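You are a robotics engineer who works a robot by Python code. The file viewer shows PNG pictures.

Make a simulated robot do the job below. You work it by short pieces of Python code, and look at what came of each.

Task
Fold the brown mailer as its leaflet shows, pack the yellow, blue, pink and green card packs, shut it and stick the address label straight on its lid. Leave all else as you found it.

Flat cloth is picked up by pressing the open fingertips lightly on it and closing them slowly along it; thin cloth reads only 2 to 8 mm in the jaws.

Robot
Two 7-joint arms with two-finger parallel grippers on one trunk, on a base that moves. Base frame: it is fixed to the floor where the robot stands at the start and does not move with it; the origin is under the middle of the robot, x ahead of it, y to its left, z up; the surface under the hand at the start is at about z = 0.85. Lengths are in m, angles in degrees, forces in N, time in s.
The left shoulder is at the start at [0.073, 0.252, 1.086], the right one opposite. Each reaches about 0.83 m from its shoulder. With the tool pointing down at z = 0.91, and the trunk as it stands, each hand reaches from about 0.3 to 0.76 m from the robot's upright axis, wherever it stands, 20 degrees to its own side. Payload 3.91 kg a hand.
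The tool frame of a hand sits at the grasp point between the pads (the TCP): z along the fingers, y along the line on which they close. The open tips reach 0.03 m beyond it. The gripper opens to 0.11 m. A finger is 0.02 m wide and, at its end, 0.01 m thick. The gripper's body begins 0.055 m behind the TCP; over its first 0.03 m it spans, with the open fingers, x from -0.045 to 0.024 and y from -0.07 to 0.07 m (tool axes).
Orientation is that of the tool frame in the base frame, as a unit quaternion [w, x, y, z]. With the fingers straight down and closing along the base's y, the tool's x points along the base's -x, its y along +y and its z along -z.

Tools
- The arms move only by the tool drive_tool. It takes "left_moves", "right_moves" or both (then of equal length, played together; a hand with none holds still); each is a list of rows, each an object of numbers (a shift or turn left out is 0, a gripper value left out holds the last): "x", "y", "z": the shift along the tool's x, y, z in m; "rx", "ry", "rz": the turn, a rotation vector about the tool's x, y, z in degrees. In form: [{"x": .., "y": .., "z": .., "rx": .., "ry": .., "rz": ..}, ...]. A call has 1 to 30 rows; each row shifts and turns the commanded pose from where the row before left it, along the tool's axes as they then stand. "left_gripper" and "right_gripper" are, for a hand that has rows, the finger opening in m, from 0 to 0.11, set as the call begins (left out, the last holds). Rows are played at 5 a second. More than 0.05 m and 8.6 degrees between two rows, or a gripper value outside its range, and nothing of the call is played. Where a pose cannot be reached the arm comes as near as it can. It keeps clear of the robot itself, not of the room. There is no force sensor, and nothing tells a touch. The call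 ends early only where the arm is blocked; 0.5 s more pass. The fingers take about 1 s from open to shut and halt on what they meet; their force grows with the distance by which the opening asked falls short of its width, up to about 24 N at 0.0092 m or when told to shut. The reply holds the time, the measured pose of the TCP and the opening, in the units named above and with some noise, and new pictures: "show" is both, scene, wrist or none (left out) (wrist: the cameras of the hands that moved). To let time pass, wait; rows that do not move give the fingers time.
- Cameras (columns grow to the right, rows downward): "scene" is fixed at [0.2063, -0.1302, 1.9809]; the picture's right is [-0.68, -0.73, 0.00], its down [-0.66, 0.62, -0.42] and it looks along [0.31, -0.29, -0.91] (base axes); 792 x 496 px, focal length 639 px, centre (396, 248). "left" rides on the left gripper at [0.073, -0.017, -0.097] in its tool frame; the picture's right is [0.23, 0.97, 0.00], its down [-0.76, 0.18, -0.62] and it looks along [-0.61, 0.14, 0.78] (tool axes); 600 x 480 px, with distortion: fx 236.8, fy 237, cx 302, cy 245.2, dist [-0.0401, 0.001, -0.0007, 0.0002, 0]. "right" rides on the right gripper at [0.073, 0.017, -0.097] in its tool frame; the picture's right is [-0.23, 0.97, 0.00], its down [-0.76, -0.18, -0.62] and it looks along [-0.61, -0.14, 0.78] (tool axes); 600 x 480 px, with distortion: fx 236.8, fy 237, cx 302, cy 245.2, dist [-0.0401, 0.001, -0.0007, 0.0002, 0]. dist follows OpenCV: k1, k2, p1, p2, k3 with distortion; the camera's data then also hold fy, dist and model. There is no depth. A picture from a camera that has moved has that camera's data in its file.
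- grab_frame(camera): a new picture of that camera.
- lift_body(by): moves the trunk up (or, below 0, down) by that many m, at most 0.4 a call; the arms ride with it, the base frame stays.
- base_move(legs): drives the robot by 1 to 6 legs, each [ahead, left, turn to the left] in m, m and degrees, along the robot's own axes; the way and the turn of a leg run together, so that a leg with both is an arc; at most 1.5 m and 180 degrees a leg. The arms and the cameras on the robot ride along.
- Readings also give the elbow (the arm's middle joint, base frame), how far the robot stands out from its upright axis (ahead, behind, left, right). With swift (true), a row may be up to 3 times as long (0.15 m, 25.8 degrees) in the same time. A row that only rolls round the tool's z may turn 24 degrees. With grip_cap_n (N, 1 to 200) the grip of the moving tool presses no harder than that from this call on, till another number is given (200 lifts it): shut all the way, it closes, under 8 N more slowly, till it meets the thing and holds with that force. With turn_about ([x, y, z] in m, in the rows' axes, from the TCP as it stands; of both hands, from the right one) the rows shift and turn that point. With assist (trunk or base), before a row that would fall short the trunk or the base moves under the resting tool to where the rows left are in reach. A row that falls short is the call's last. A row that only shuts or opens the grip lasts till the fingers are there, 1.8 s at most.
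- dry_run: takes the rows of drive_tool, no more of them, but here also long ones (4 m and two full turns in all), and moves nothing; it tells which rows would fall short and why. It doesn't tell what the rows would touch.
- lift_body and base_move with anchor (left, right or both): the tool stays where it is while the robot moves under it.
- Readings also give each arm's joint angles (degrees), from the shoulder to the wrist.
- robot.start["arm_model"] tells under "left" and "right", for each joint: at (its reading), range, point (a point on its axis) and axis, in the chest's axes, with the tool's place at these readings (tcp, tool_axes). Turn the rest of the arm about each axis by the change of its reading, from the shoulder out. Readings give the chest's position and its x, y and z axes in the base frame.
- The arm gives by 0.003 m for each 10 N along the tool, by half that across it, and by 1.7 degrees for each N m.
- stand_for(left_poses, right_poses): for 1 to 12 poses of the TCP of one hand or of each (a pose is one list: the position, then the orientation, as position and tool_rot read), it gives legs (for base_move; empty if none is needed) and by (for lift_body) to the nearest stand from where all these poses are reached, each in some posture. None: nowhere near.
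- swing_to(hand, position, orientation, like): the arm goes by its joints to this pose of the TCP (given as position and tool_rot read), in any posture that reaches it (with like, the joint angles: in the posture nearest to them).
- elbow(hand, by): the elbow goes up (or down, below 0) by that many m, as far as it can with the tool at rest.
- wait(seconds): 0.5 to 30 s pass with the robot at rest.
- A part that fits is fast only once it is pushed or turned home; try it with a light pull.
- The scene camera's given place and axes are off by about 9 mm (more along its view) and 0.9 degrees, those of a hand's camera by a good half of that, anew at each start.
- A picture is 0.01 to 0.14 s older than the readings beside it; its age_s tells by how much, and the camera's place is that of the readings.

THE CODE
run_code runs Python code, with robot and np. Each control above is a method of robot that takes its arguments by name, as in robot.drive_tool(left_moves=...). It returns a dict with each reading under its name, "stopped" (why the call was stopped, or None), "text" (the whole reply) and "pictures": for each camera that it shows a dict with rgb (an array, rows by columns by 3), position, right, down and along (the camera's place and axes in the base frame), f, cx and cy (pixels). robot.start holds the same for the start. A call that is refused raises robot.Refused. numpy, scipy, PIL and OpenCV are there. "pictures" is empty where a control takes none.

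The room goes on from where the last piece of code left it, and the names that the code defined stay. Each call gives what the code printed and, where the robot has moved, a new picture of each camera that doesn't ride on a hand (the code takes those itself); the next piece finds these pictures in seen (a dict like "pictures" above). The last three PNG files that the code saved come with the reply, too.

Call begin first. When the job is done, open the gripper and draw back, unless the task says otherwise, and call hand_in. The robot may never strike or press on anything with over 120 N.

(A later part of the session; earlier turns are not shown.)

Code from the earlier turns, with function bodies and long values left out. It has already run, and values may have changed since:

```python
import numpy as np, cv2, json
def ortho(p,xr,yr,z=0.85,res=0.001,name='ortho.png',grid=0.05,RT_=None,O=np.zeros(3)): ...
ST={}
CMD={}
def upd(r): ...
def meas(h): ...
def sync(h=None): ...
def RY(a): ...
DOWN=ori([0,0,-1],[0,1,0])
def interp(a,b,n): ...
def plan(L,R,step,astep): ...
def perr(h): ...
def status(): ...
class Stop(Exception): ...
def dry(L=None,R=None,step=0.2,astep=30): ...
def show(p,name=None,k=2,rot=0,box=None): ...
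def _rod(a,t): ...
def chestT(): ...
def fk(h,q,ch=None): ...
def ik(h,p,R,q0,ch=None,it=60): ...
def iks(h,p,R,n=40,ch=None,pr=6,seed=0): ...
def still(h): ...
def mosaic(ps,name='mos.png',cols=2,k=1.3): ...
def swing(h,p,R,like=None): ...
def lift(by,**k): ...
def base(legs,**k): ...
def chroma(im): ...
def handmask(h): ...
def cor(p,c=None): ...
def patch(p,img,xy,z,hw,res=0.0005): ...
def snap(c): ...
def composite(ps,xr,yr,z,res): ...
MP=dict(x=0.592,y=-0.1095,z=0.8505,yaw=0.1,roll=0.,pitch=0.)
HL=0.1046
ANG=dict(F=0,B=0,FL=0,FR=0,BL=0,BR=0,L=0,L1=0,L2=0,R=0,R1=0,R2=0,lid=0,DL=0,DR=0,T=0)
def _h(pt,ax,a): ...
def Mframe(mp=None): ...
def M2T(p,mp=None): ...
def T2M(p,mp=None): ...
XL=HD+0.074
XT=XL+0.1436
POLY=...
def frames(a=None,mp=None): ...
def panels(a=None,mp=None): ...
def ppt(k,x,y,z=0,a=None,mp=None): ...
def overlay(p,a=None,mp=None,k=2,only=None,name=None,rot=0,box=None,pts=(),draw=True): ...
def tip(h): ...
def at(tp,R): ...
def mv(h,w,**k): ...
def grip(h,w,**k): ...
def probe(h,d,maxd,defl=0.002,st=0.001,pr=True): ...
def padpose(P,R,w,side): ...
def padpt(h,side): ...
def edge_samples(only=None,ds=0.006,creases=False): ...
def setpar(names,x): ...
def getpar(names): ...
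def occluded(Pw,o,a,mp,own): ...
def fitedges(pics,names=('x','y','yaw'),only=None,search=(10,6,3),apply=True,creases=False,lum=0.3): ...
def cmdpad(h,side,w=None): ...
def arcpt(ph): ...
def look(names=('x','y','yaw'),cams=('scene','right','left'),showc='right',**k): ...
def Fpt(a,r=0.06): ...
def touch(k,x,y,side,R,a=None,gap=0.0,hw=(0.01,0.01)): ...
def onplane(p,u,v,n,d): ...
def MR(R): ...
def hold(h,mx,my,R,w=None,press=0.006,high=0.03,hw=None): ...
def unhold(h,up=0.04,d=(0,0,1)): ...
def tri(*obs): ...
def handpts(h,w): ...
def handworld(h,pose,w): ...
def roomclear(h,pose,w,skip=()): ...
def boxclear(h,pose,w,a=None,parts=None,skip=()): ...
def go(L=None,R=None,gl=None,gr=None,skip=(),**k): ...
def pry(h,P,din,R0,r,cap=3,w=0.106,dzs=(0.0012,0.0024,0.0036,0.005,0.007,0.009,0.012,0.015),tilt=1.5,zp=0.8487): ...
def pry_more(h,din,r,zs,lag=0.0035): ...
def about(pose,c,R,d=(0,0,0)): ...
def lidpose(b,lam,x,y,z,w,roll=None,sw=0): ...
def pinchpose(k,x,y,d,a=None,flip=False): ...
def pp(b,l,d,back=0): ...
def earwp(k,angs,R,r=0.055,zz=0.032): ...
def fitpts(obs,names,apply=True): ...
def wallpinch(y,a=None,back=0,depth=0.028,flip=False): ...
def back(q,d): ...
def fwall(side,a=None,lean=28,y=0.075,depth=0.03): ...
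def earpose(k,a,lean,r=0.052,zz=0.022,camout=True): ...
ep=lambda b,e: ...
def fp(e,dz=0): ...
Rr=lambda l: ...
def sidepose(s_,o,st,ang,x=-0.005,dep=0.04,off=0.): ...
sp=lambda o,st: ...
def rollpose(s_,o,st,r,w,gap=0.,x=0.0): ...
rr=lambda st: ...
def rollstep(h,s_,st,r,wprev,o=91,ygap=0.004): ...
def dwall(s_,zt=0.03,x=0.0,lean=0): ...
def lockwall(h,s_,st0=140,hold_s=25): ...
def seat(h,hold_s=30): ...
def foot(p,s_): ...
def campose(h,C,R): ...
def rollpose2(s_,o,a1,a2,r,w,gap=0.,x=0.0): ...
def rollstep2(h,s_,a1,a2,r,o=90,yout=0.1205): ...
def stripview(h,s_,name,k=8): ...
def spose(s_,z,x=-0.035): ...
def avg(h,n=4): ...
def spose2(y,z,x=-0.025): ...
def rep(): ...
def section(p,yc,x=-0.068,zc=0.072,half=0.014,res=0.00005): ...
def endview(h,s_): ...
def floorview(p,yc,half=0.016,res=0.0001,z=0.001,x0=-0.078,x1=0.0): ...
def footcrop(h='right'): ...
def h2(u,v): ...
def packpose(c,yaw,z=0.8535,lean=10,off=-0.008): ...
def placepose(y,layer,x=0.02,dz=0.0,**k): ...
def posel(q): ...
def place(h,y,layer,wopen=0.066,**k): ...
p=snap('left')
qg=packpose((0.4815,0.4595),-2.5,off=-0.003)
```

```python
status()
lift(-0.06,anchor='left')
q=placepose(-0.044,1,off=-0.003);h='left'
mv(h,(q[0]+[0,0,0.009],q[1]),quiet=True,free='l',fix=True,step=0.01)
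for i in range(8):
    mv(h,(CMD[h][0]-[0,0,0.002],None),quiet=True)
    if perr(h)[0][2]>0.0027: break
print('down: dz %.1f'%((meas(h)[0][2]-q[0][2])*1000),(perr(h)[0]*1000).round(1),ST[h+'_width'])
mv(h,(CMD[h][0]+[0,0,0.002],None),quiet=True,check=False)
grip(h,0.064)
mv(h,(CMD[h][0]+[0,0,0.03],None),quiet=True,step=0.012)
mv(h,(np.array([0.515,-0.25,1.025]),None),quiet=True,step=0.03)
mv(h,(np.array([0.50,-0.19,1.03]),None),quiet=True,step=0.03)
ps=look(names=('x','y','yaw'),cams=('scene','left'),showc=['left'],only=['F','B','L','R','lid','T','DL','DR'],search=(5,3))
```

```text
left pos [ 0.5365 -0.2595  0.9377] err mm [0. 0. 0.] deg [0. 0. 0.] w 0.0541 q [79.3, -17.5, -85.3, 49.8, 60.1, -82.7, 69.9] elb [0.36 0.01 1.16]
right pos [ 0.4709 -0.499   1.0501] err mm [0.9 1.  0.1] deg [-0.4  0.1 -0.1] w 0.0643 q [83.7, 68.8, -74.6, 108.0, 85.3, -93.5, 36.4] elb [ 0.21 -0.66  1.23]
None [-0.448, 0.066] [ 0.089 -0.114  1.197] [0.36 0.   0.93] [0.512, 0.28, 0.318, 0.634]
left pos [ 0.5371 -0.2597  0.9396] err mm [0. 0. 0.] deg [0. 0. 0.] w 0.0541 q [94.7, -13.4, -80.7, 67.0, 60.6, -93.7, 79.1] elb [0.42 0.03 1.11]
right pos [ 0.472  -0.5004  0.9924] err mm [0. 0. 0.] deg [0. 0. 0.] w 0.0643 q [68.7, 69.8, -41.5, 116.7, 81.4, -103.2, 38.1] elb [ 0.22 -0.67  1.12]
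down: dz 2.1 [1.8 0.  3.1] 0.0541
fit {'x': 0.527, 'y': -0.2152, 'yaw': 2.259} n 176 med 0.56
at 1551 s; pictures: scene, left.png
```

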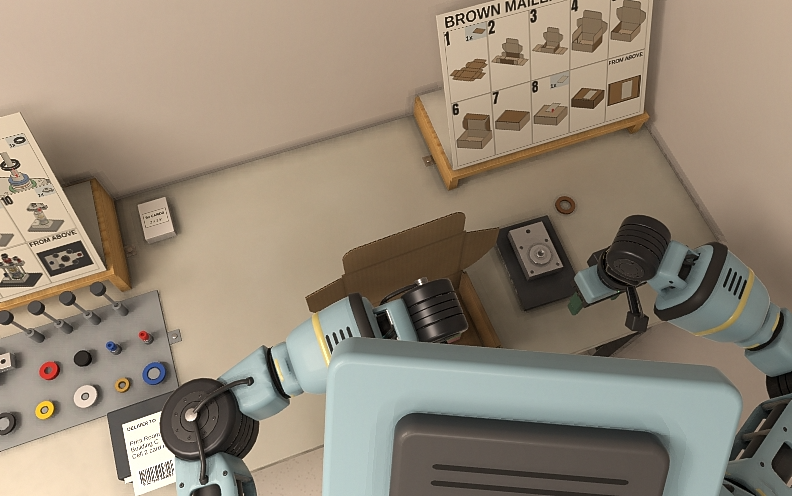

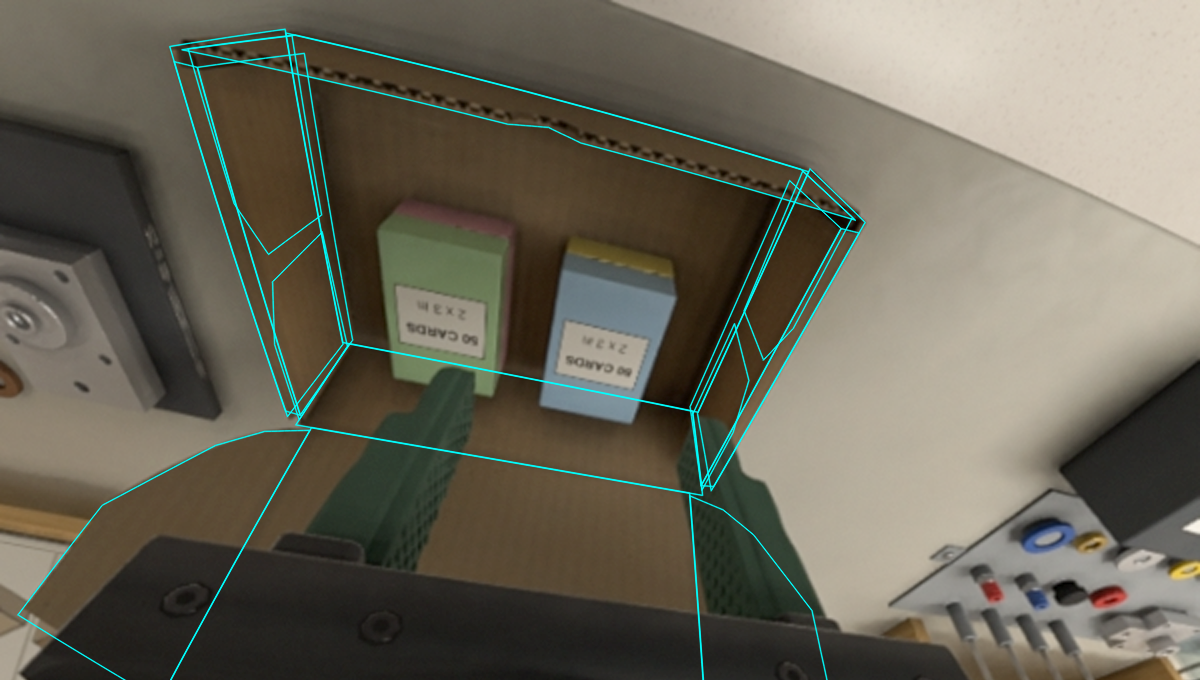

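```python
mv('left',(np.array([0.47,0.02,1.03]),MR(DOWN)),quiet=True,free='l')
lift(0.066)
ps=look(names=('x','y','yaw','B','lid','F'),cams=('scene','left','right'),showc=['scene'],only=['F','B','L','R','lid','T','DL','DR'],search=(5,3))
print(np.array(POLY['DL']).round(4)-[XL,HL]);print(np.array(POLY['T']).round(4)-[XT,0])
def dpose(s_,a,th=None,beta=52,s=0.092,d=0.03):
    n='DL' if s_>0 else 'DR';A={n:a}
    if th is not None: A['lid']=90+th-ANG['B']
    b=np.radians(beta);return pinchpose(n,XL+s,s_*(HL+d),(-np.cos(b),-s_*np.sin(b)),A,flip=(s_>0)),A
for s_,h in ((1,'left'),(-1,'right')):
    for a,th in ((0,None),(45,None),(92,None),(92,15),(92,33)):
        q,A=dpose(s_,a,th);A['T']=67
        print(h,a,th,q[0].round(3),'x',q[1][:,0].round(2),'z',q[1][:,2].round(2),boxclear(h,q,0.003,A,skip=('DL' if s_>0 else 'DR',)),roomclear(h,q,0.003)[:2]);iks(h,q[0],q[1],n=1,pr=1)
```

```text
None [-0.514, 0.0] [ 0.042 -0.113  1.263] [0.12 0.   0.99] [0.465, 0.28, 0.474, 0.61]
left pos [0.47   0.0191 1.0925] err mm [0. 0. 0.] deg [0. 0. 0.] w 0.0643 q [80.8, 31.4, -66.1, 107.5, 81.6, -108.3, 74.1] elb [0.35 0.29 1.19]
right pos [ 0.4724 -0.4994  1.0567] err mm [0. 0. 0.] deg [0. 0. 0.] w 0.0643 q [55.1, 59.9, -38.1, 106.4, 74.4, -109.0, 32.9] elb [ 0.22 -0.64  1.15]
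fit {'x': 0.5278, 'y': -0.2152, 'yaw': 2.1086, 'B': 86.301, 'lid': -1.6124, 'F': 88.7884} n 262 med 0.47
[[0.002 0.   ]
 [0.008 0.02 ]
 [0.022 0.037]
 [0.064 0.064]
 [0.115 0.064]
 [0.137 0.   ]]
[[ 0.      0.0996]
 [ 0.05    0.0996]
 [ 0.062   0.094 ]
 [ 0.0676  0.08  ]
 [ 0.0676 -0.08  ]
 [ 0.062  -0.094 ]
 [ 0.05   -0.0996]
 [ 0.     -0.0996]]
left 0 None [ 0.611 -0.054  1.035] x [-0.1   0.61 -0.78] z [-0.03 -0.79 -0.61] {'body': (0.077, 'T'), 'finger': (0.024, 'lid'), 'wrist': (0.118, 'lid'), 'cam': (0.164, 'lid')} (0.1281, 'disp')
margin 44 [ 68.  23. -56.  67. 102. -71. -56.] elbow [0.35 0.25 1.12]
left 45 None [ 0.573 -0.071  1.039] x [-0.52  0.42 -0.74] z [ 0.52 -0.54 -0.66] {'body': (0.039, 'T'), 'finger': (0.024, 'lid'), 'wrist': (0.088, 'T'), 'cam': (0.141, 'L')} (0.174, 'bench')
margin 39 [ 68.  33. -69. 105.  50. -54.  29.] elbow [0.32 0.3  1.13]
left 92 None [ 0.559 -0.111  1.04 ] x [-0.68 -0.05 -0.73] z [ 0.73  0.05 -0.69] {'body': (0.012, 'T'), 'finger': (0.023, 'lid'), 'wrist': (0.052, 'T'), 'cam': (0.106, 'F')} (0.1776, 'bench')
margin 22 [ 80.  13. -87. 101.  27. -93.  89.] elbow [0.38 0.18 1.16]
left 92 15 [ 0.522 -0.113  1.018] x [-0.39 -0.04 -0.92] z [ 0.92  0.06 -0.39] {'body': (0.012, 'T'), 'finger': (0.023, 'lid'), 'wrist': (0.052, 'T'), 'cam': (0.058, 'F')} (0.1107, 'bench')
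margin 15 [  75.   12.  -99.  108.   -0. -100.  100.] elbow [0.37 0.18 1.13]
left 92 33 [ 0.497 -0.114  0.989] x [-0.09 -0.02 -1.  ] z [ 0.99  0.06 -0.09] {'body': (0.012, 'T'), 'finger': (0.023, 'lid'), 'wrist': (0.052, 'T'), 'cam': (0.04, 'F')} (0.0483, 'bench')
margin 10 [  69.   10. -109.  104.  -24. -105.  107.] elbow [0.35 0.17 1.09]
right 0 None [ 0.622 -0.37   1.035] x [-0.05 -0.62 -0.78] z [-0.09  0.79 -0.61] {'body': (0.077, 'T'), 'finger': (0.024, 'lid'), 'wrist': (0.118, 'lid'), 'cam': (0.164, 'lid')} (0.1158, 'part')
margin 18 [ 66.  30. -35.  50.  98. -97. -79.] elbow [ 0.33 -0.52  1.13]
right 45 None [ 0.584 -0.356  1.039] x [-0.49 -0.45 -0.74] z [ 0.48  0.58 -0.66] {'body': (0.039, 'T'), 'finger': (0.024, 'lid'), 'wrist': (0.088, 'T'), 'cam': (0.141, 'R')} (0.1443, 'part')
margin 43 [ 45.  48. -33. 101.  75. -61. -15.] elbow [ 0.23 -0.6   1.09]
right 92 None [ 0.567 -0.317  1.04 ] x [-0.69 -0.   -0.73] z [ 0.73 -0.   -0.69] {'body': (0.012, 'T'), 'finger': (0.023, 'lid'), 'wrist': (0.052, 'T'), 'cam': (0.106, 'F')} (0.1607, 'part')
margin 26 [ 51.  40. -50. 118.  22. -84.  56.] elbow [ 0.26 -0.56  1.08]
right 92 15 [ 0.53  -0.318  1.018] x [-0.39  0.01 -0.92] z [ 0.92  0.01 -0.39] {'body': (0.012, 'T'), 'finger': (0.023, 'lid'), 'wrist': (0.052, 'T'), 'cam': (0.058, 'F')} (0.1098, 'bench')
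margin 17 [ 32.  43. -49. 127. -10. -71.  65.] elbow [ 0.19 -0.57  1.03]
right 92 33 [ 0.505 -0.319  0.989] x [-0.09  0.02 -1.  ] z [ 1.    0.01 -0.09] {'body': (0.012, 'T'), 'finger': (0.023, 'lid'), 'wrist': (0.052, 'T'), 'cam': (0.04, 'F')} (0.0458, 'bench')
margin 22 [ 13.  38. -43. 122. -46. -53.  78.] elbow [ 0.12 -0.55  0.99]
at 1554 s; pictures: scene, scene.png
```

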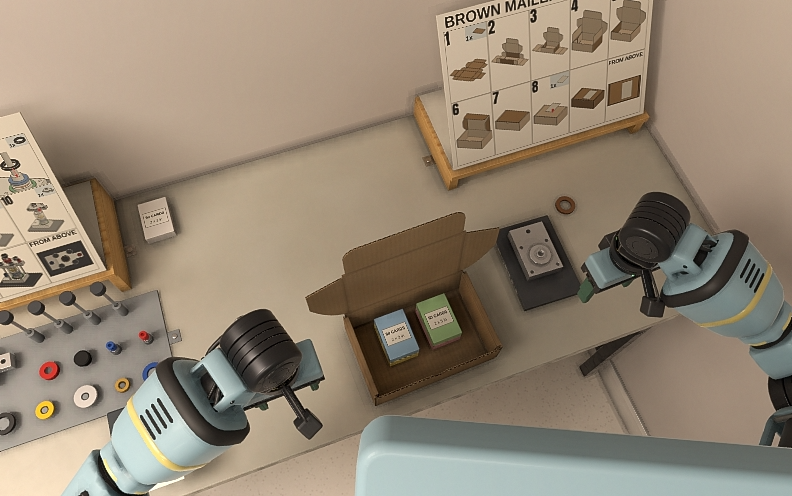

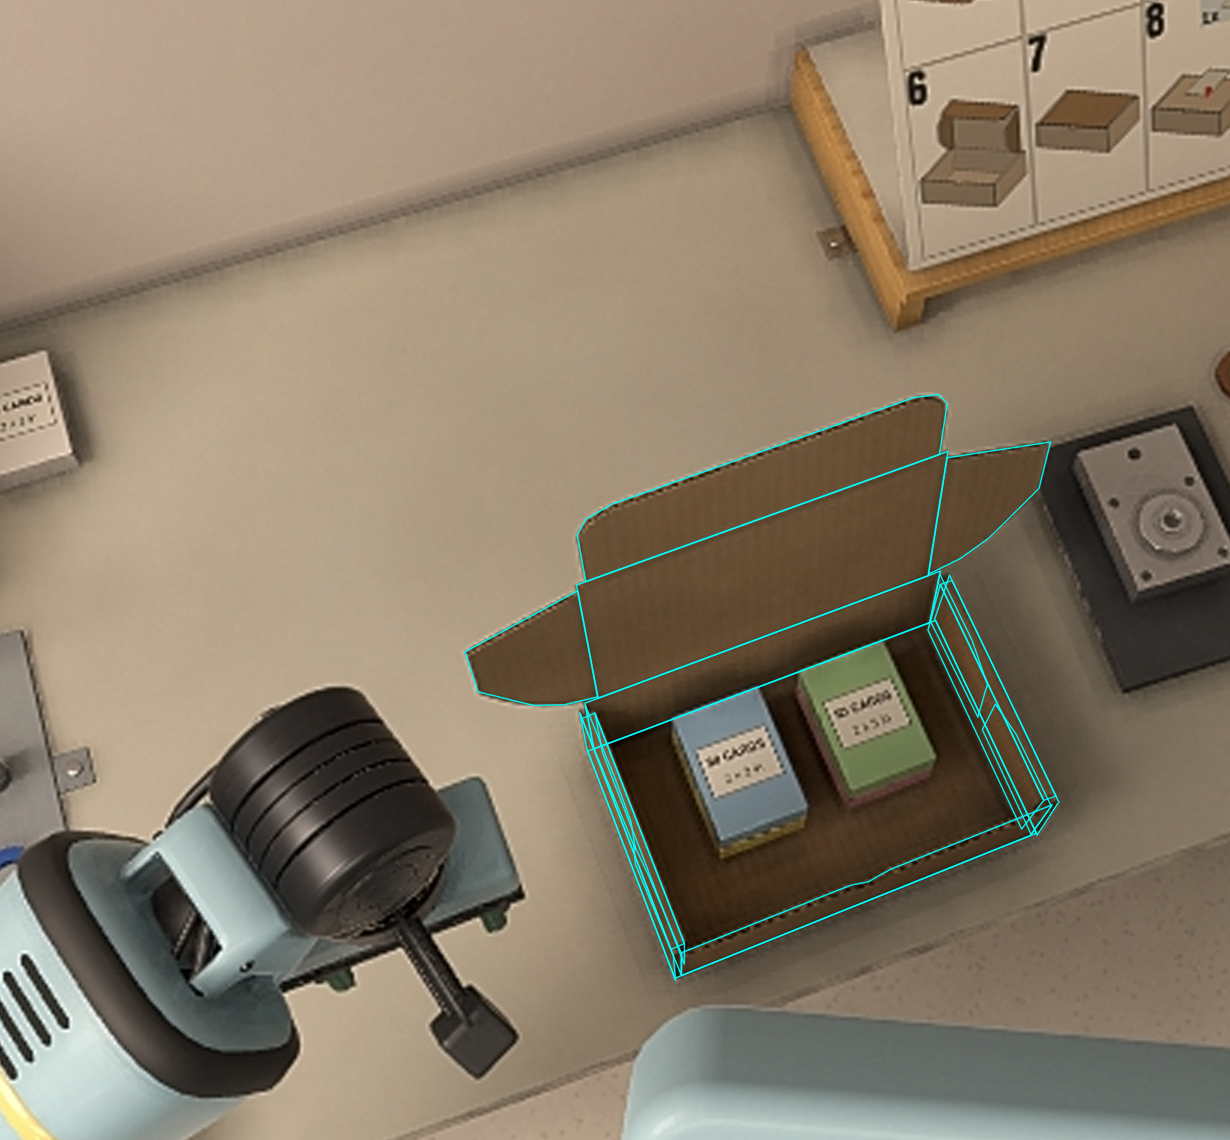

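```python
upd(robot.elbow(hand='right',by=0.06));sync()
go(L=(np.array([0.52,0.10,1.09]),MR(DOWN)),R=(np.array([0.52,-0.42,1.12]),MR(DOWN)),free='lr',quiet=True)
r=base([[-0.05,-0.08,0]]);status()
def tpose(t,th=None,l=35,y=-0.02,r=0.034):
    A={'T':t}
    if th is not None: A['lid']=90+th-ANG['B']
    l=np.radians(l);return pinchpose('T',XT+r,y,(-np.cos(l),np.sin(l)),A,flip=False),A
for t in (0,45,92):
    q,A=tpose(t);print(t,q[0].round(3),'x',q[1][:,0].round(2),'z',q[1][:,2].round(2),boxclear('right',q,0.003,A,skip=('T',)),roomclear('right',q,0.003)[:2]);iks('right',q[0],q[1],n=1,pr=1)
for s_,h in ((1,'left'),(-1,'right')):
    for a,th in ((0,None),(92,None),(92,33)):
        q,A=dpose(s_,a,th);iks(h,q[0],q[1],n=1,pr=1)
```

```text
None [ 0.009 -0.195  0.   ] -24.1 [-0.008 -0.196  1.262]
left pos [0.4699 0.0184 1.0927] err mm [0. 0. 0.] deg [0. 0. 0.] w 0.0643 q [86.2, 40.7, -71.6, 99.1, 83.4, -102.3, 58.5] elb [0.28 0.25 1.22]
right pos [ 0.4686 -0.5025  1.1195] err mm [0. 0. 0.] deg [0. 0. 0.] w 0.0643 q [85.0, 51.3, -65.0, 98.4, 84.8, -106.4, 42.7] elb [ 0.24 -0.69  1.23]
0 [ 0.626 -0.249  1.126] x [-0.02 -0.82 -0.57] z [-0.1   0.57 -0.82] {'body': (0.091, 'lid'), 'finger': (0.028, 'lid'), 'wrist': (0.119, 'lid'), 'cam': (0.093, 'lid')} (0.2311, 'standR3')
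margin 22 [ 93.   2. -60.  24.  95. -91. -69.] elbow [ 0.35 -0.43  1.25]
45 [ 0.583 -0.25   1.113] x [ 0.4  -0.81 -0.44] z [ 0.5   0.59 -0.63] {'body': (0.091, 'lid'), 'finger': (0.028, 'lid'), 'wrist': (0.119, 'lid'), 'cam': (0.09, 'DR')} (0.2176, 'part')
margin 51 [ 80.  33. -71.  93.  69. -50. -46.] elbow [ 0.3  -0.6   1.18]
92 [ 0.562 -0.251  1.072] x [ 0.6  -0.8  -0.03] z [ 0.8   0.6  -0.05] {'body': (0.081, 'R2'), 'finger': (0.028, 'lid'), 'wrist': (0.099, 'F'), 'cam': (0.072, 'DR')} (0.146, 'part')
margin 41 [ 69.  38. -86. 103. -32. -29.  12.] elbow [ 0.26 -0.63  1.13]
margin 35 [ 75.  22. -57.  45. 110. -80. -73.] elbow [0.31 0.16 1.16]
margin 32 [ 81.  25. -85. 101.  29. -83.  82.] elbow [0.32 0.17 1.17]
margin 25 [ 63.  25. -98. 107. -31. -90. 102.] elbow [0.27 0.17 1.08]
margin 21 [ 81.  16. -54.  23. 108. -90. -87.] elbow [ 0.33 -0.51  1.18]
margin 36 [ 75.  31. -77. 103.  28. -79.  72.] elbow [ 0.29 -0.59  1.15]
margin 34 [ 50.  34. -81. 110. -39. -74.  94.] elbow [ 0.21 -0.61  1.05]
at 1559 s; pictures: scene
```

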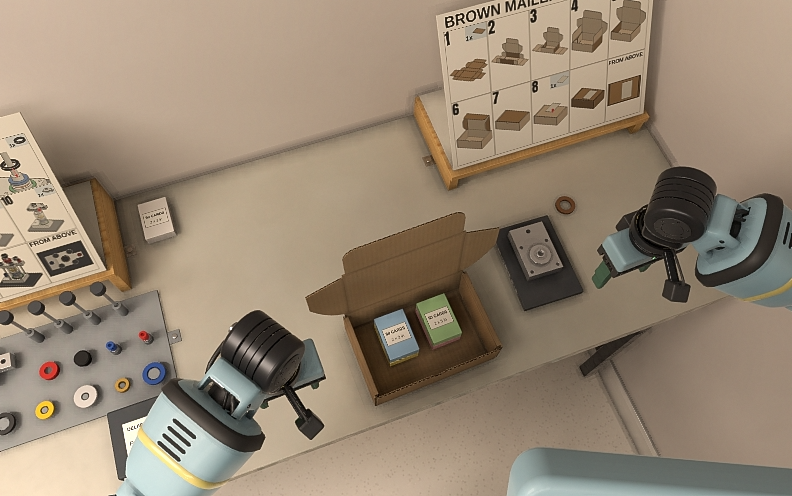

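```python
TP=dict(l=50,y=-0.045,r=0.034)
for t in (0,45,92):
    q,A=tpose(t,**TP);print(t,boxclear('right',q,0.003,A,skip=('T',)));iks('right',q[0],q[1],n=1,pr=1)
qT,A=tpose(0,**TP);qa=back(qT,0.075);iks('right',qa[0],qa[1],n=1,pr=1)
qD,A=dpose(1,0);qb=back(qD,0.065)
go(gl=0.04,gr=0.04,quiet=True,check=False)
mv('left',(qb[0]+[-0.06,0.04,0.02],qb[1]),quiet=True,free='l')
mv('left',qb,quiet=True,free='l',fix=True)
mv('right',(qa[0]+[-0.08,-0.06,0.0],qa[1]),quiet=True,free='r')
mv('right',qa,quiet=True,free='r',fix=True);status()
ps=look(names=('lid','T','DL','DR'),cams=('scene','left','right'),showc=['left','right'],only=['lid','T','DL','DR'],search=(6,3))
```

```text
0 {'body': (0.074, 'lid'), 'finger': (0.026, 'lid'), 'wrist': (0.105, 'lid'), 'cam': (0.071, 'DR')}
margin 27 [ 86.  10. -53.  32. 104. -88. -71.] elbow [ 0.34 -0.48  1.22]
45 {'body': (0.074, 'lid'), 'finger': (0.026, 'lid'), 'wrist': (0.105, 'lid'), 'cam': (0.061, 'DR')}
margin 57 [ 74.  36. -64.  87.  95. -44. -75.] elbow [ 0.28 -0.62  1.16]
92 {'body': (0.068, 'DR'), 'finger': (0.026, 'lid'), 'wrist': (0.091, 'DR'), 'cam': (0.042, 'DR')}
margin 49 [ 60.  41. -69.  95. -17.   3.  -8.] elbow [ 0.23 -0.65  1.11]
margin 19 [ 93.  12. -52.  23. 105. -96. -75.] elbow [ 0.34 -0.49  1.26]
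left pos [ 0.6123 -0.0033  1.074 ] err mm [-0.1 -0.9 -1. ] deg [-0.1  0.4  0.1] w 0.0402 q [77.7, 25.4, -52.4, 43.8, 108.5, -87.1, -72.9] elb [0.31 0.18 1.17]
right pos [ 0.6323 -0.3348  1.1688] err mm [-1.1  2.1 -0.4] deg [-0.2  0.2 -0.2] w 0.0404 q [92.6, 12.1, -50.8, 23.9, 103.3, -96.5, -74.6] elb [ 0.34 -0.49  1.25]
fit {'lid': -1.4126, 'T': 0.0362, 'DL': -1.1947, 'DR': 0.8448} n 278 med 0.51
at 1570 s; pictures: scene, left.png, right.png
```

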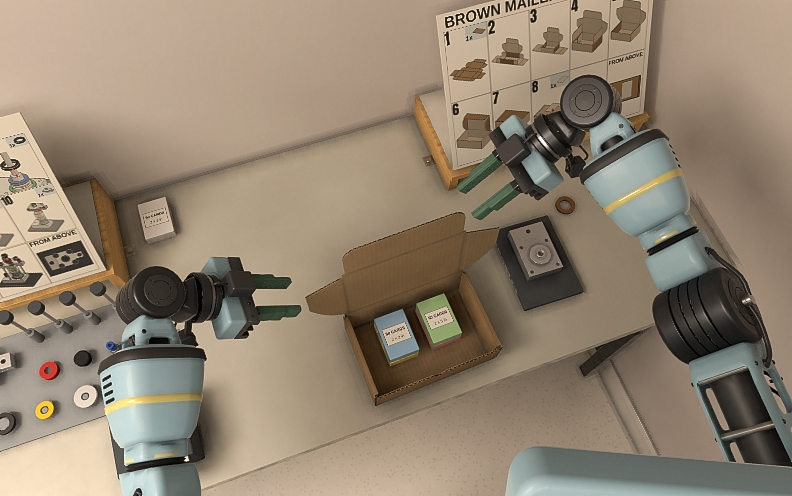

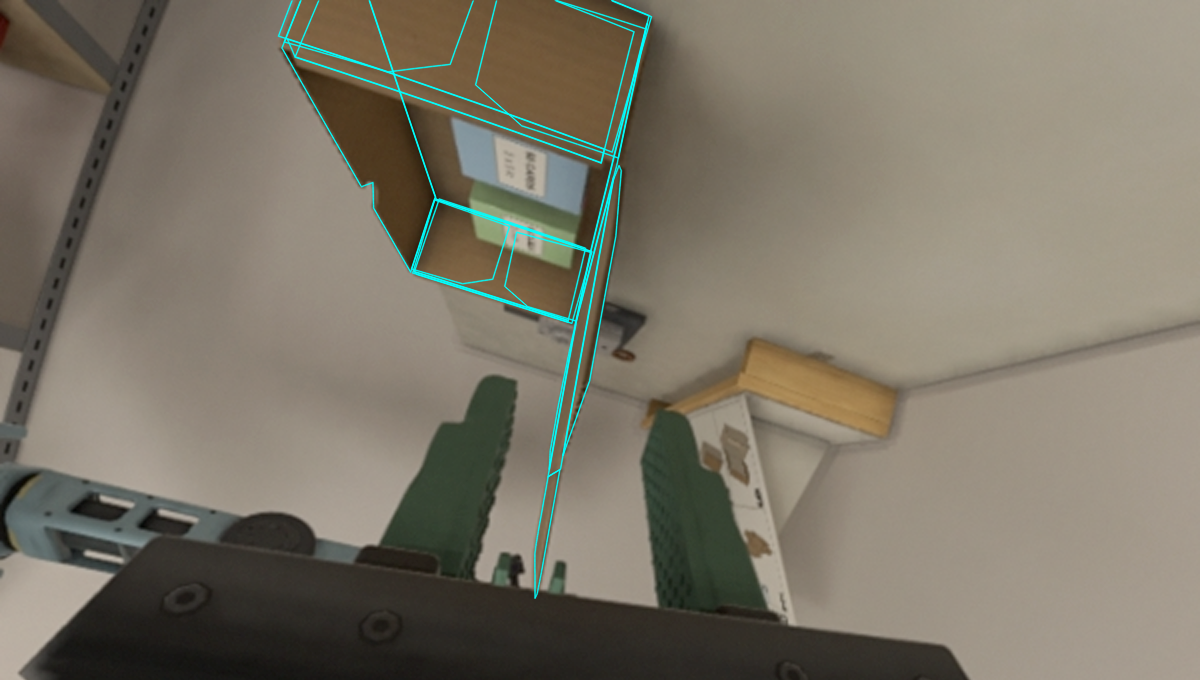

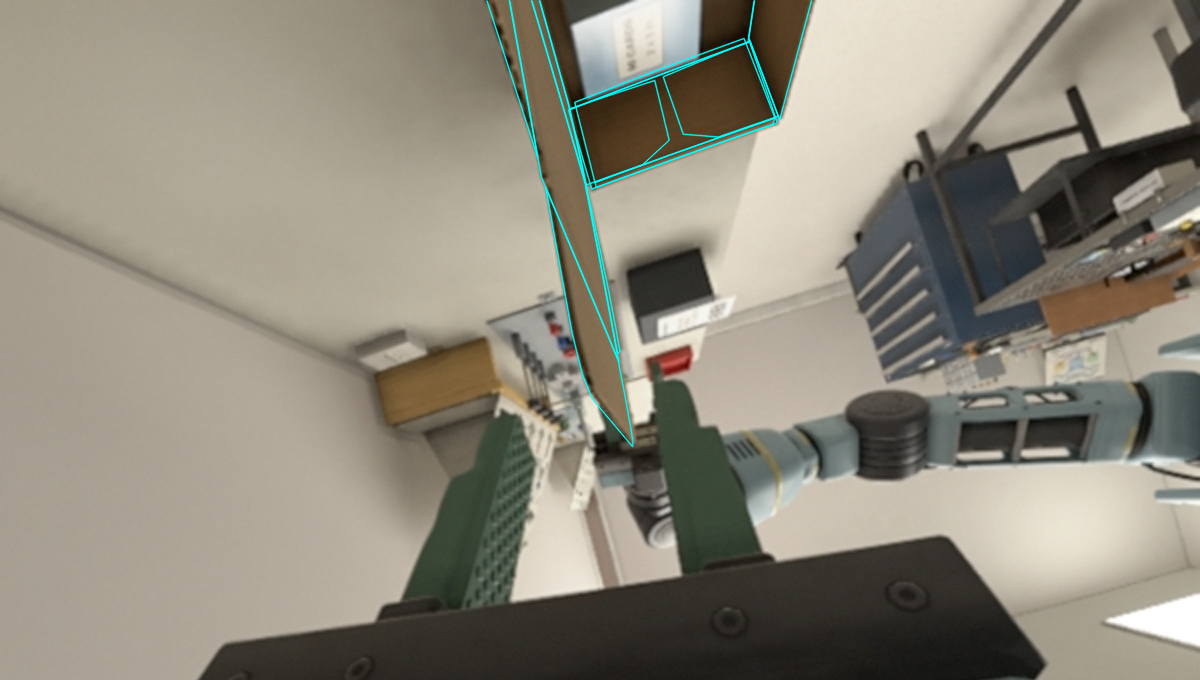

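```python
ANG.update(DL=0,DR=0.8,T=0)
qT,A=tpose(0,**TP);qD,A=dpose(1,0)
go(L=qD,R=qT,free='lr',fix=True,quiet=True,step=0.02)
go(gl=0.012,gr=0.012,quiet=True,check=False);go(gl=0.0,gr=0.0,quiet=True,check=False)
print(ST['left_width'],ST['right_width'],(perr('left')[0]*1000).round(1),(perr('right')[0]*1000).round(1))
mv('right',[tpose(t,**TP)[0] for t in range(5,46,5)],quiet=True,astep=3)
ANG.update(T=45);status()
ps=look(names=None,cams=('scene','left','right'),showc=['scene','left','right'])
```

```text
0.0022 0.0024 [ 0.5 -1.3  0.5] [-0.5 -2.1  1.1]
left pos [ 0.611  -0.0537  1.0352] err mm [0.8 0.1 0. ] deg [-0.2 -0.4 -0.5] w 0.0022 q [74.8, 21.6, -55.6, 44.6, 108.7, -80.2, -73.6] elb [0.31 0.16 1.16]
right pos [ 0.5875 -0.2818  1.1111] err mm [ 0.2 -0.8  2. ] deg [-0.2  0.6  0.1] w 0.0024 q [66.1, 32.3, -50.8, 86.7, 87.1, -52.9, -75.2] elb [ 0.28 -0.6   1.13]
at 1578 s; pictures: scene, scene.png, left.png, right.png
```

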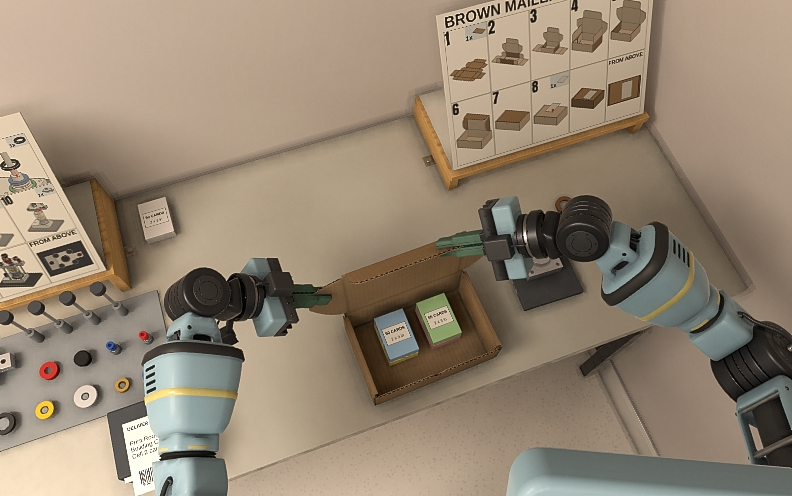

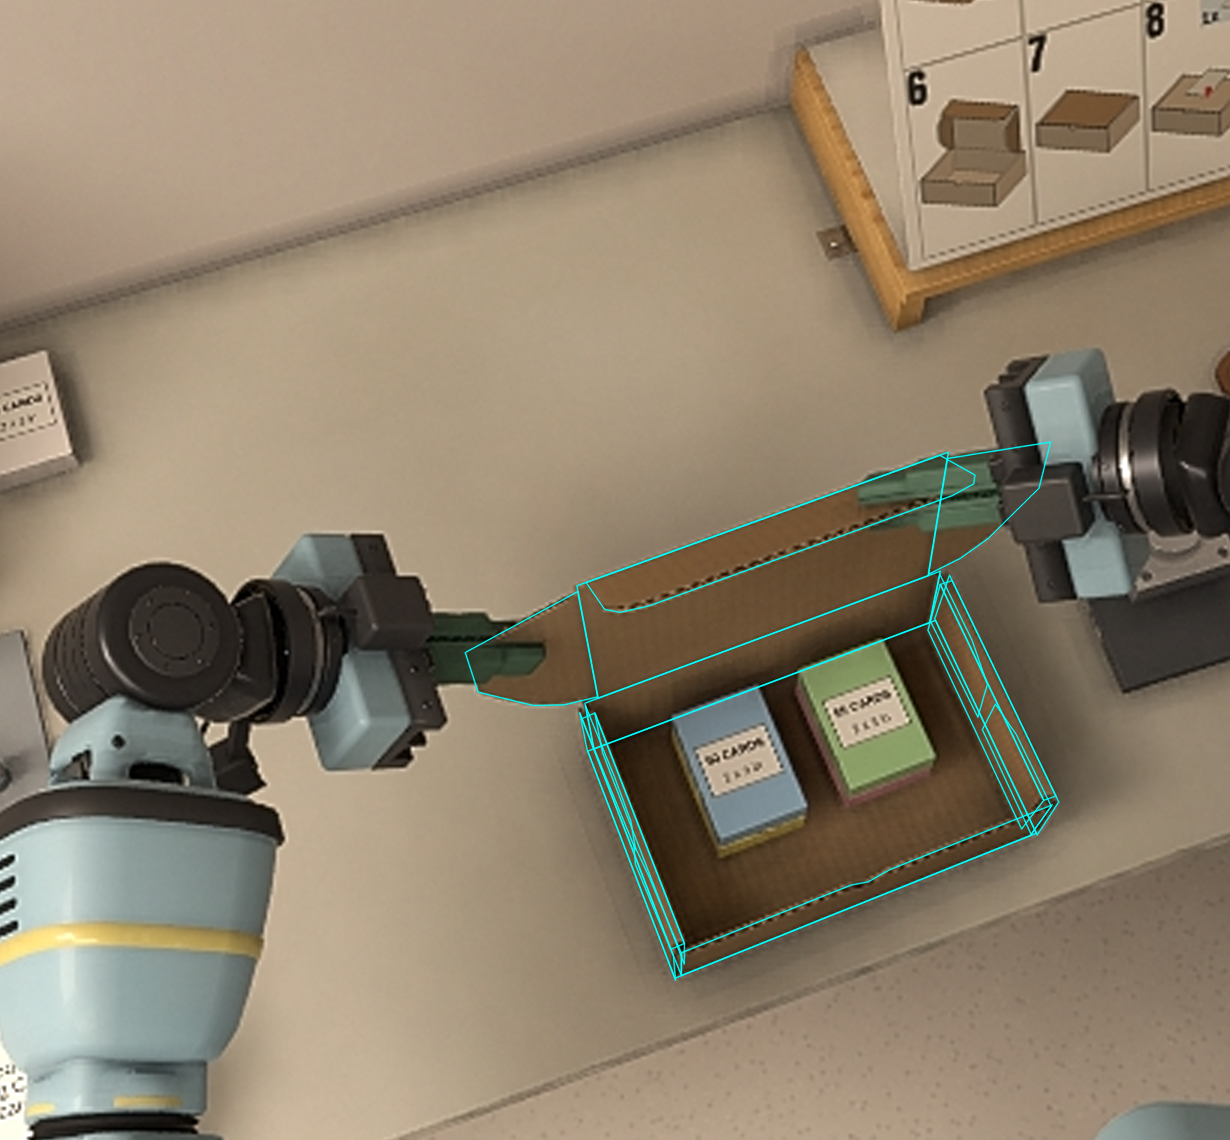

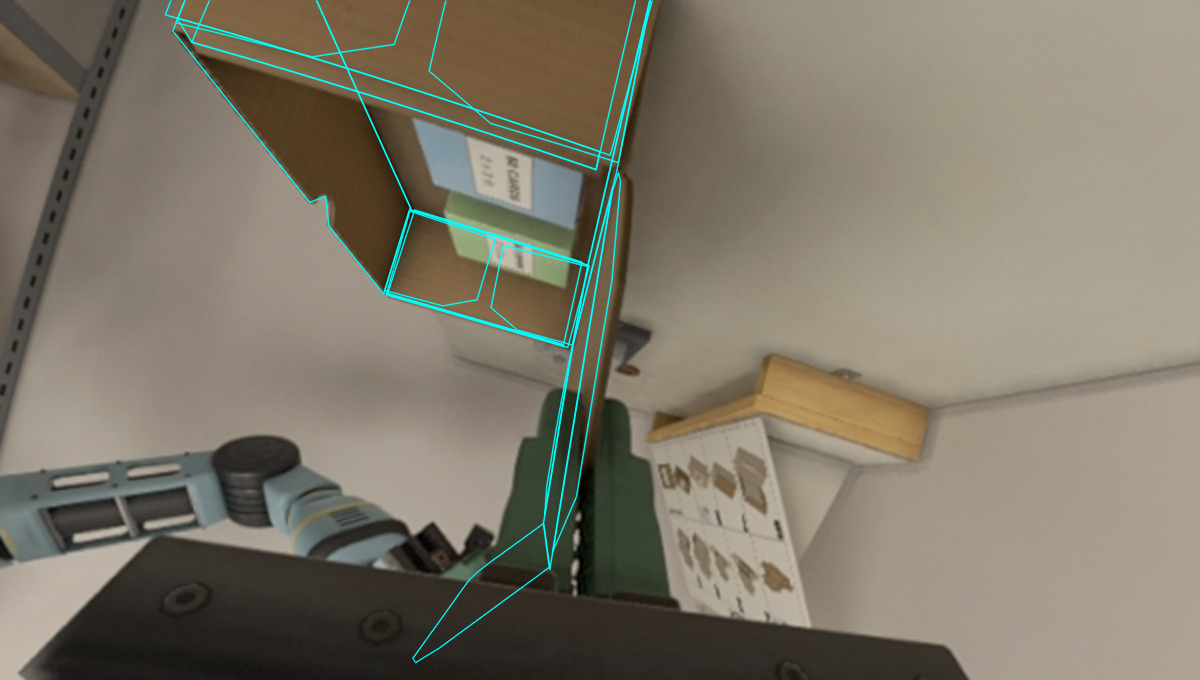

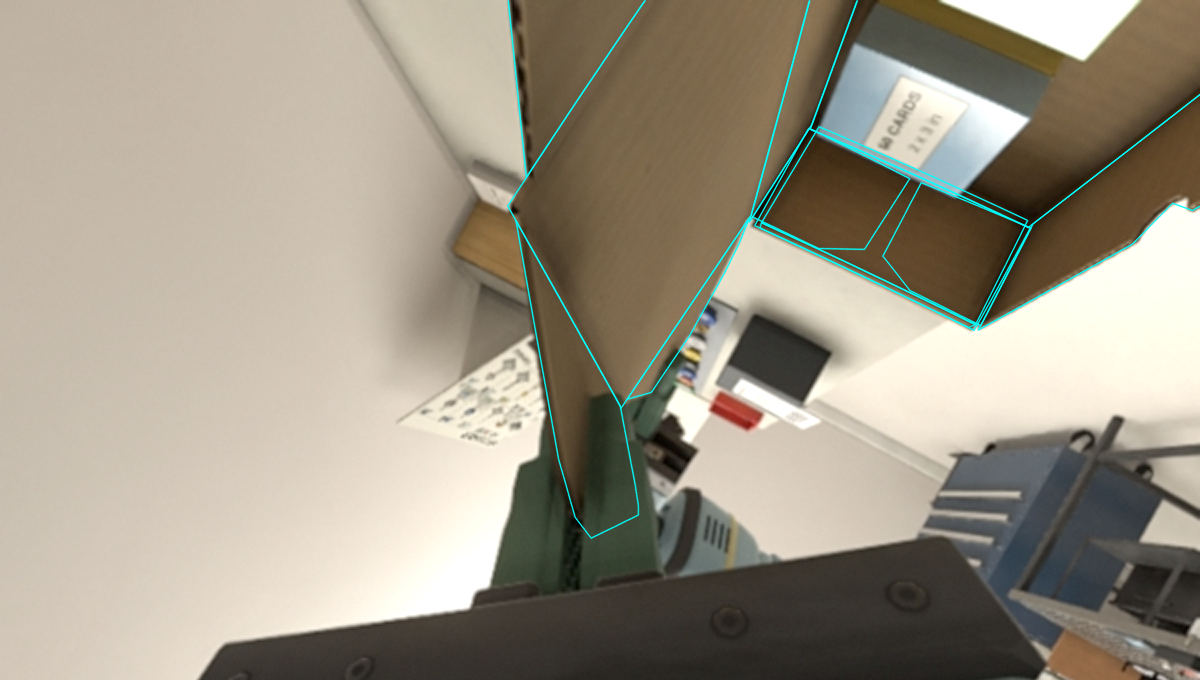

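```python
mv('right',[tpose(t,**TP)[0] for t in range(50,91,5)],quiet=True,astep=3);status()
upd(robot.wait(seconds=3))
mv('right',[tpose(t,**TP)[0] for t in range(85,59,-5)],quiet=True,astep=4)
grip('right',0.012);grip('right',0.04)
ANG.update(T=60)
mv('right',back(CMD['right'],0.08),quiet=True,step=0.02)
ps=look(names=('T',),cams=('scene','left','right'),showc=['scene','right'],only=['T'],search=(12,6,3));status()
```

```text
left pos [ 0.6114 -0.0534  1.0354] err mm [1.2 0.5 0.2] deg [-0.5 -0.2 -0.2] w 0.0022 q [74.7, 21.6, -55.4, 44.5, 108.9, -80.2, -73.6] elb [0.31 0.16 1.16]
right pos [ 0.5699 -0.2838  1.0758] err mm [ 1.5 -2.1  2.9] deg [-0.6  0.2  0.2] w 0.0024 q [47.8, 35.8, -48.9, 95.8, 89.9, -16.4, -123.1] elb [ 0.21 -0.62  1.06]
fit {'T': 58.6803} n 75 med 1.10
left pos [ 0.6094 -0.0539  1.0352] err mm [-0.8 -0.1  0. ] deg [-0.3 -0.1 -0.6] w 0.0022 q [74.8, 21.3, -55.7, 44.1, 108.8, -80.5, -73.6] elb [0.31 0.16 1.16]
right pos [ 0.5401 -0.3445  1.1315] err mm [ 2.  -0.3  3.1] deg [-0.   0.1 -0.2] w 0.0407 q [57.2, 47.6, -46.5, 104.5, 87.3, -41.0, -82.3] elb [ 0.21 -0.68  1.12]
at 1591 s; pictures: scene, scene.png, right.png
```

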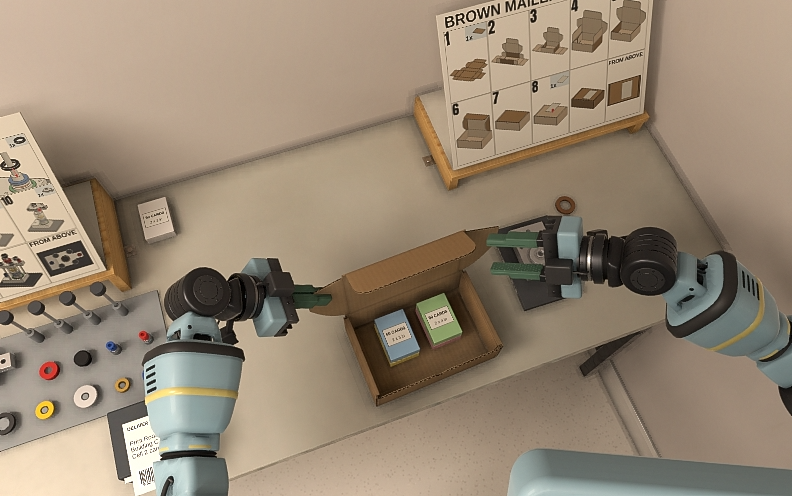

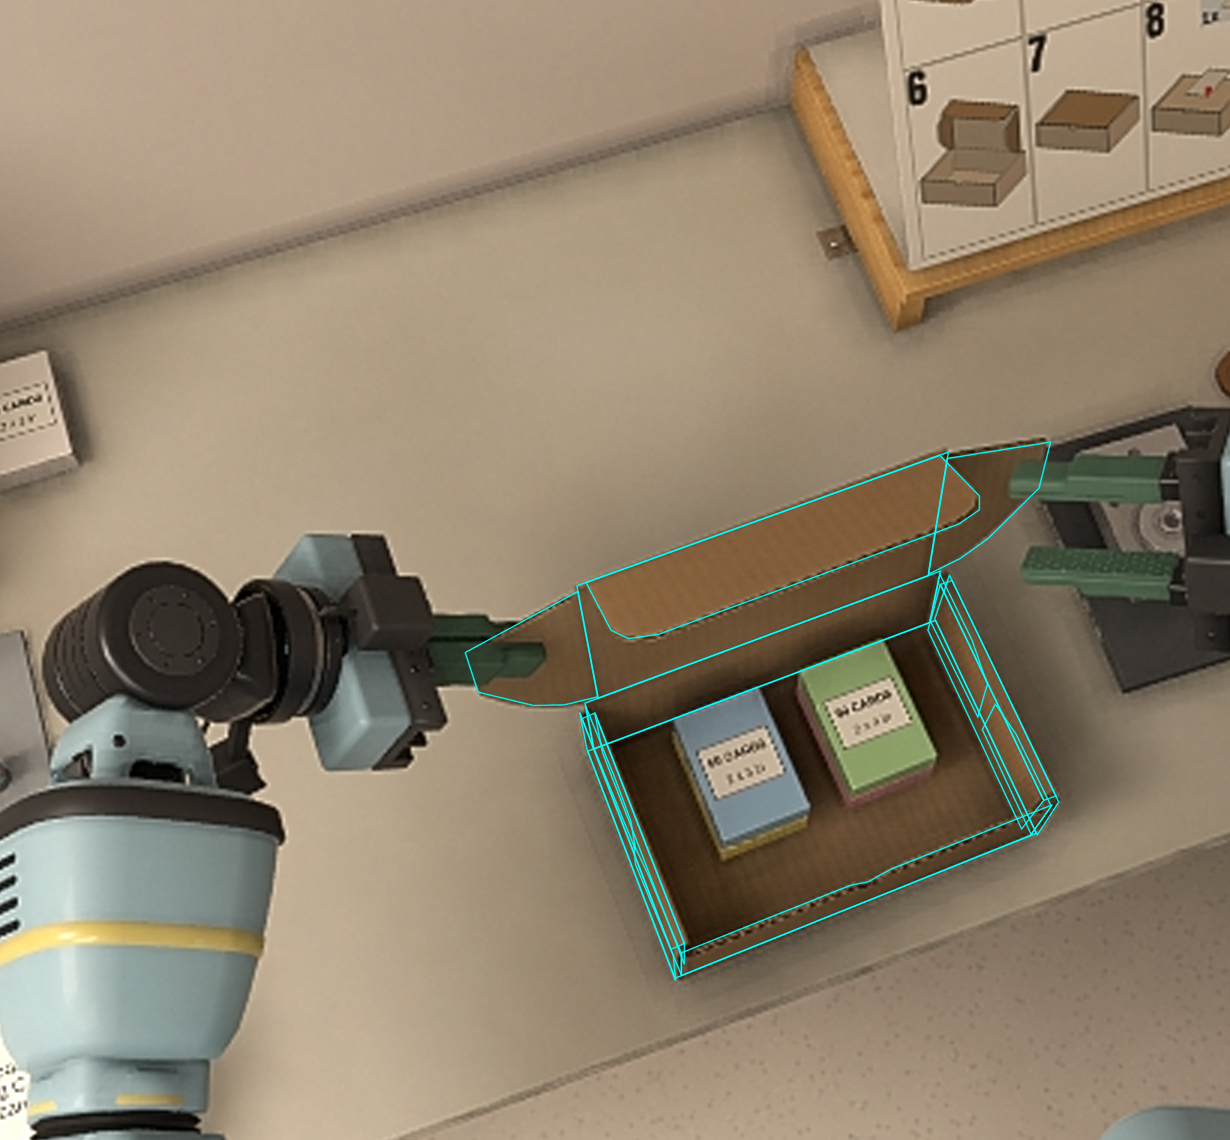

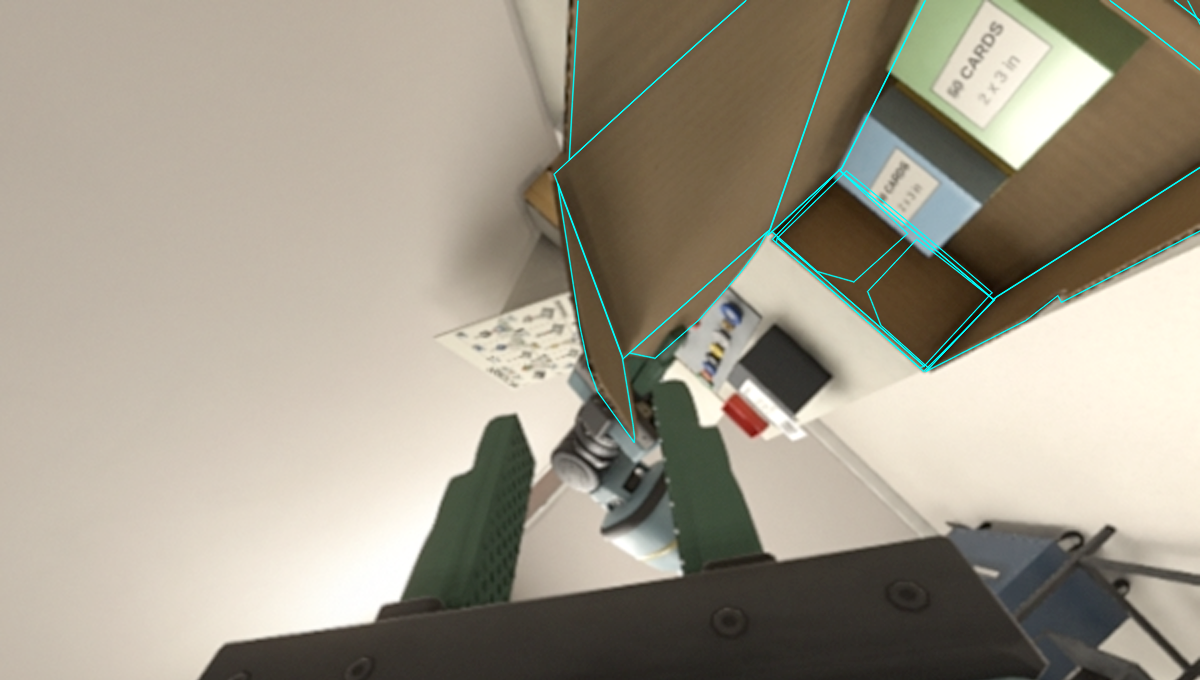

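```python
qD,A=dpose(-1,0);qb=back(qD,0.065)
mv('right',(CMD['right'][0]+[0,-0.08,0.0],None),quiet=True,free='r')
mv('right',qb,quiet=True,free='r',fix=True);status()
ps=look(names=('x','y','yaw','lid','DR'),cams=('scene','left','right'),showc=['scene','right'],only=['F','B','L','R','lid','T','DR'],search=(6,3));print(MP)
```

```text
left pos [ 0.6094 -0.054   1.0352] err mm [-0.7 -0.2  0. ] deg [-0.4 -0.1 -0.4] w 0.0022 q [74.9, 21.4, -55.6, 44.3, 108.8, -80.5, -73.5] elb [0.32 0.15 1.16]
right pos [ 0.6231 -0.4193  1.0737] err mm [-4.2  1.8 -1.3] deg [-0.1 -0.5  0.1] w 0.0407 q [87.5, 15.8, -57.3, 12.1, 109.9, -97.2, -93.4] elb [ 0.34 -0.51  1.22]
fit {'x': 0.5277, 'y': -0.2159, 'yaw': 2.6266, 'lid': -1.9017, 'DR': 0.3038} n 324 med 0.46
{'x': 0.527663479848982, 'y': -0.21587090372136158, 'z': 0.8513, 'yaw': 2.6265788274548862, 'roll': 0.0, 'pitch': 0.0}
at 1595 s; pictures: scene, scene.png, right.png
```

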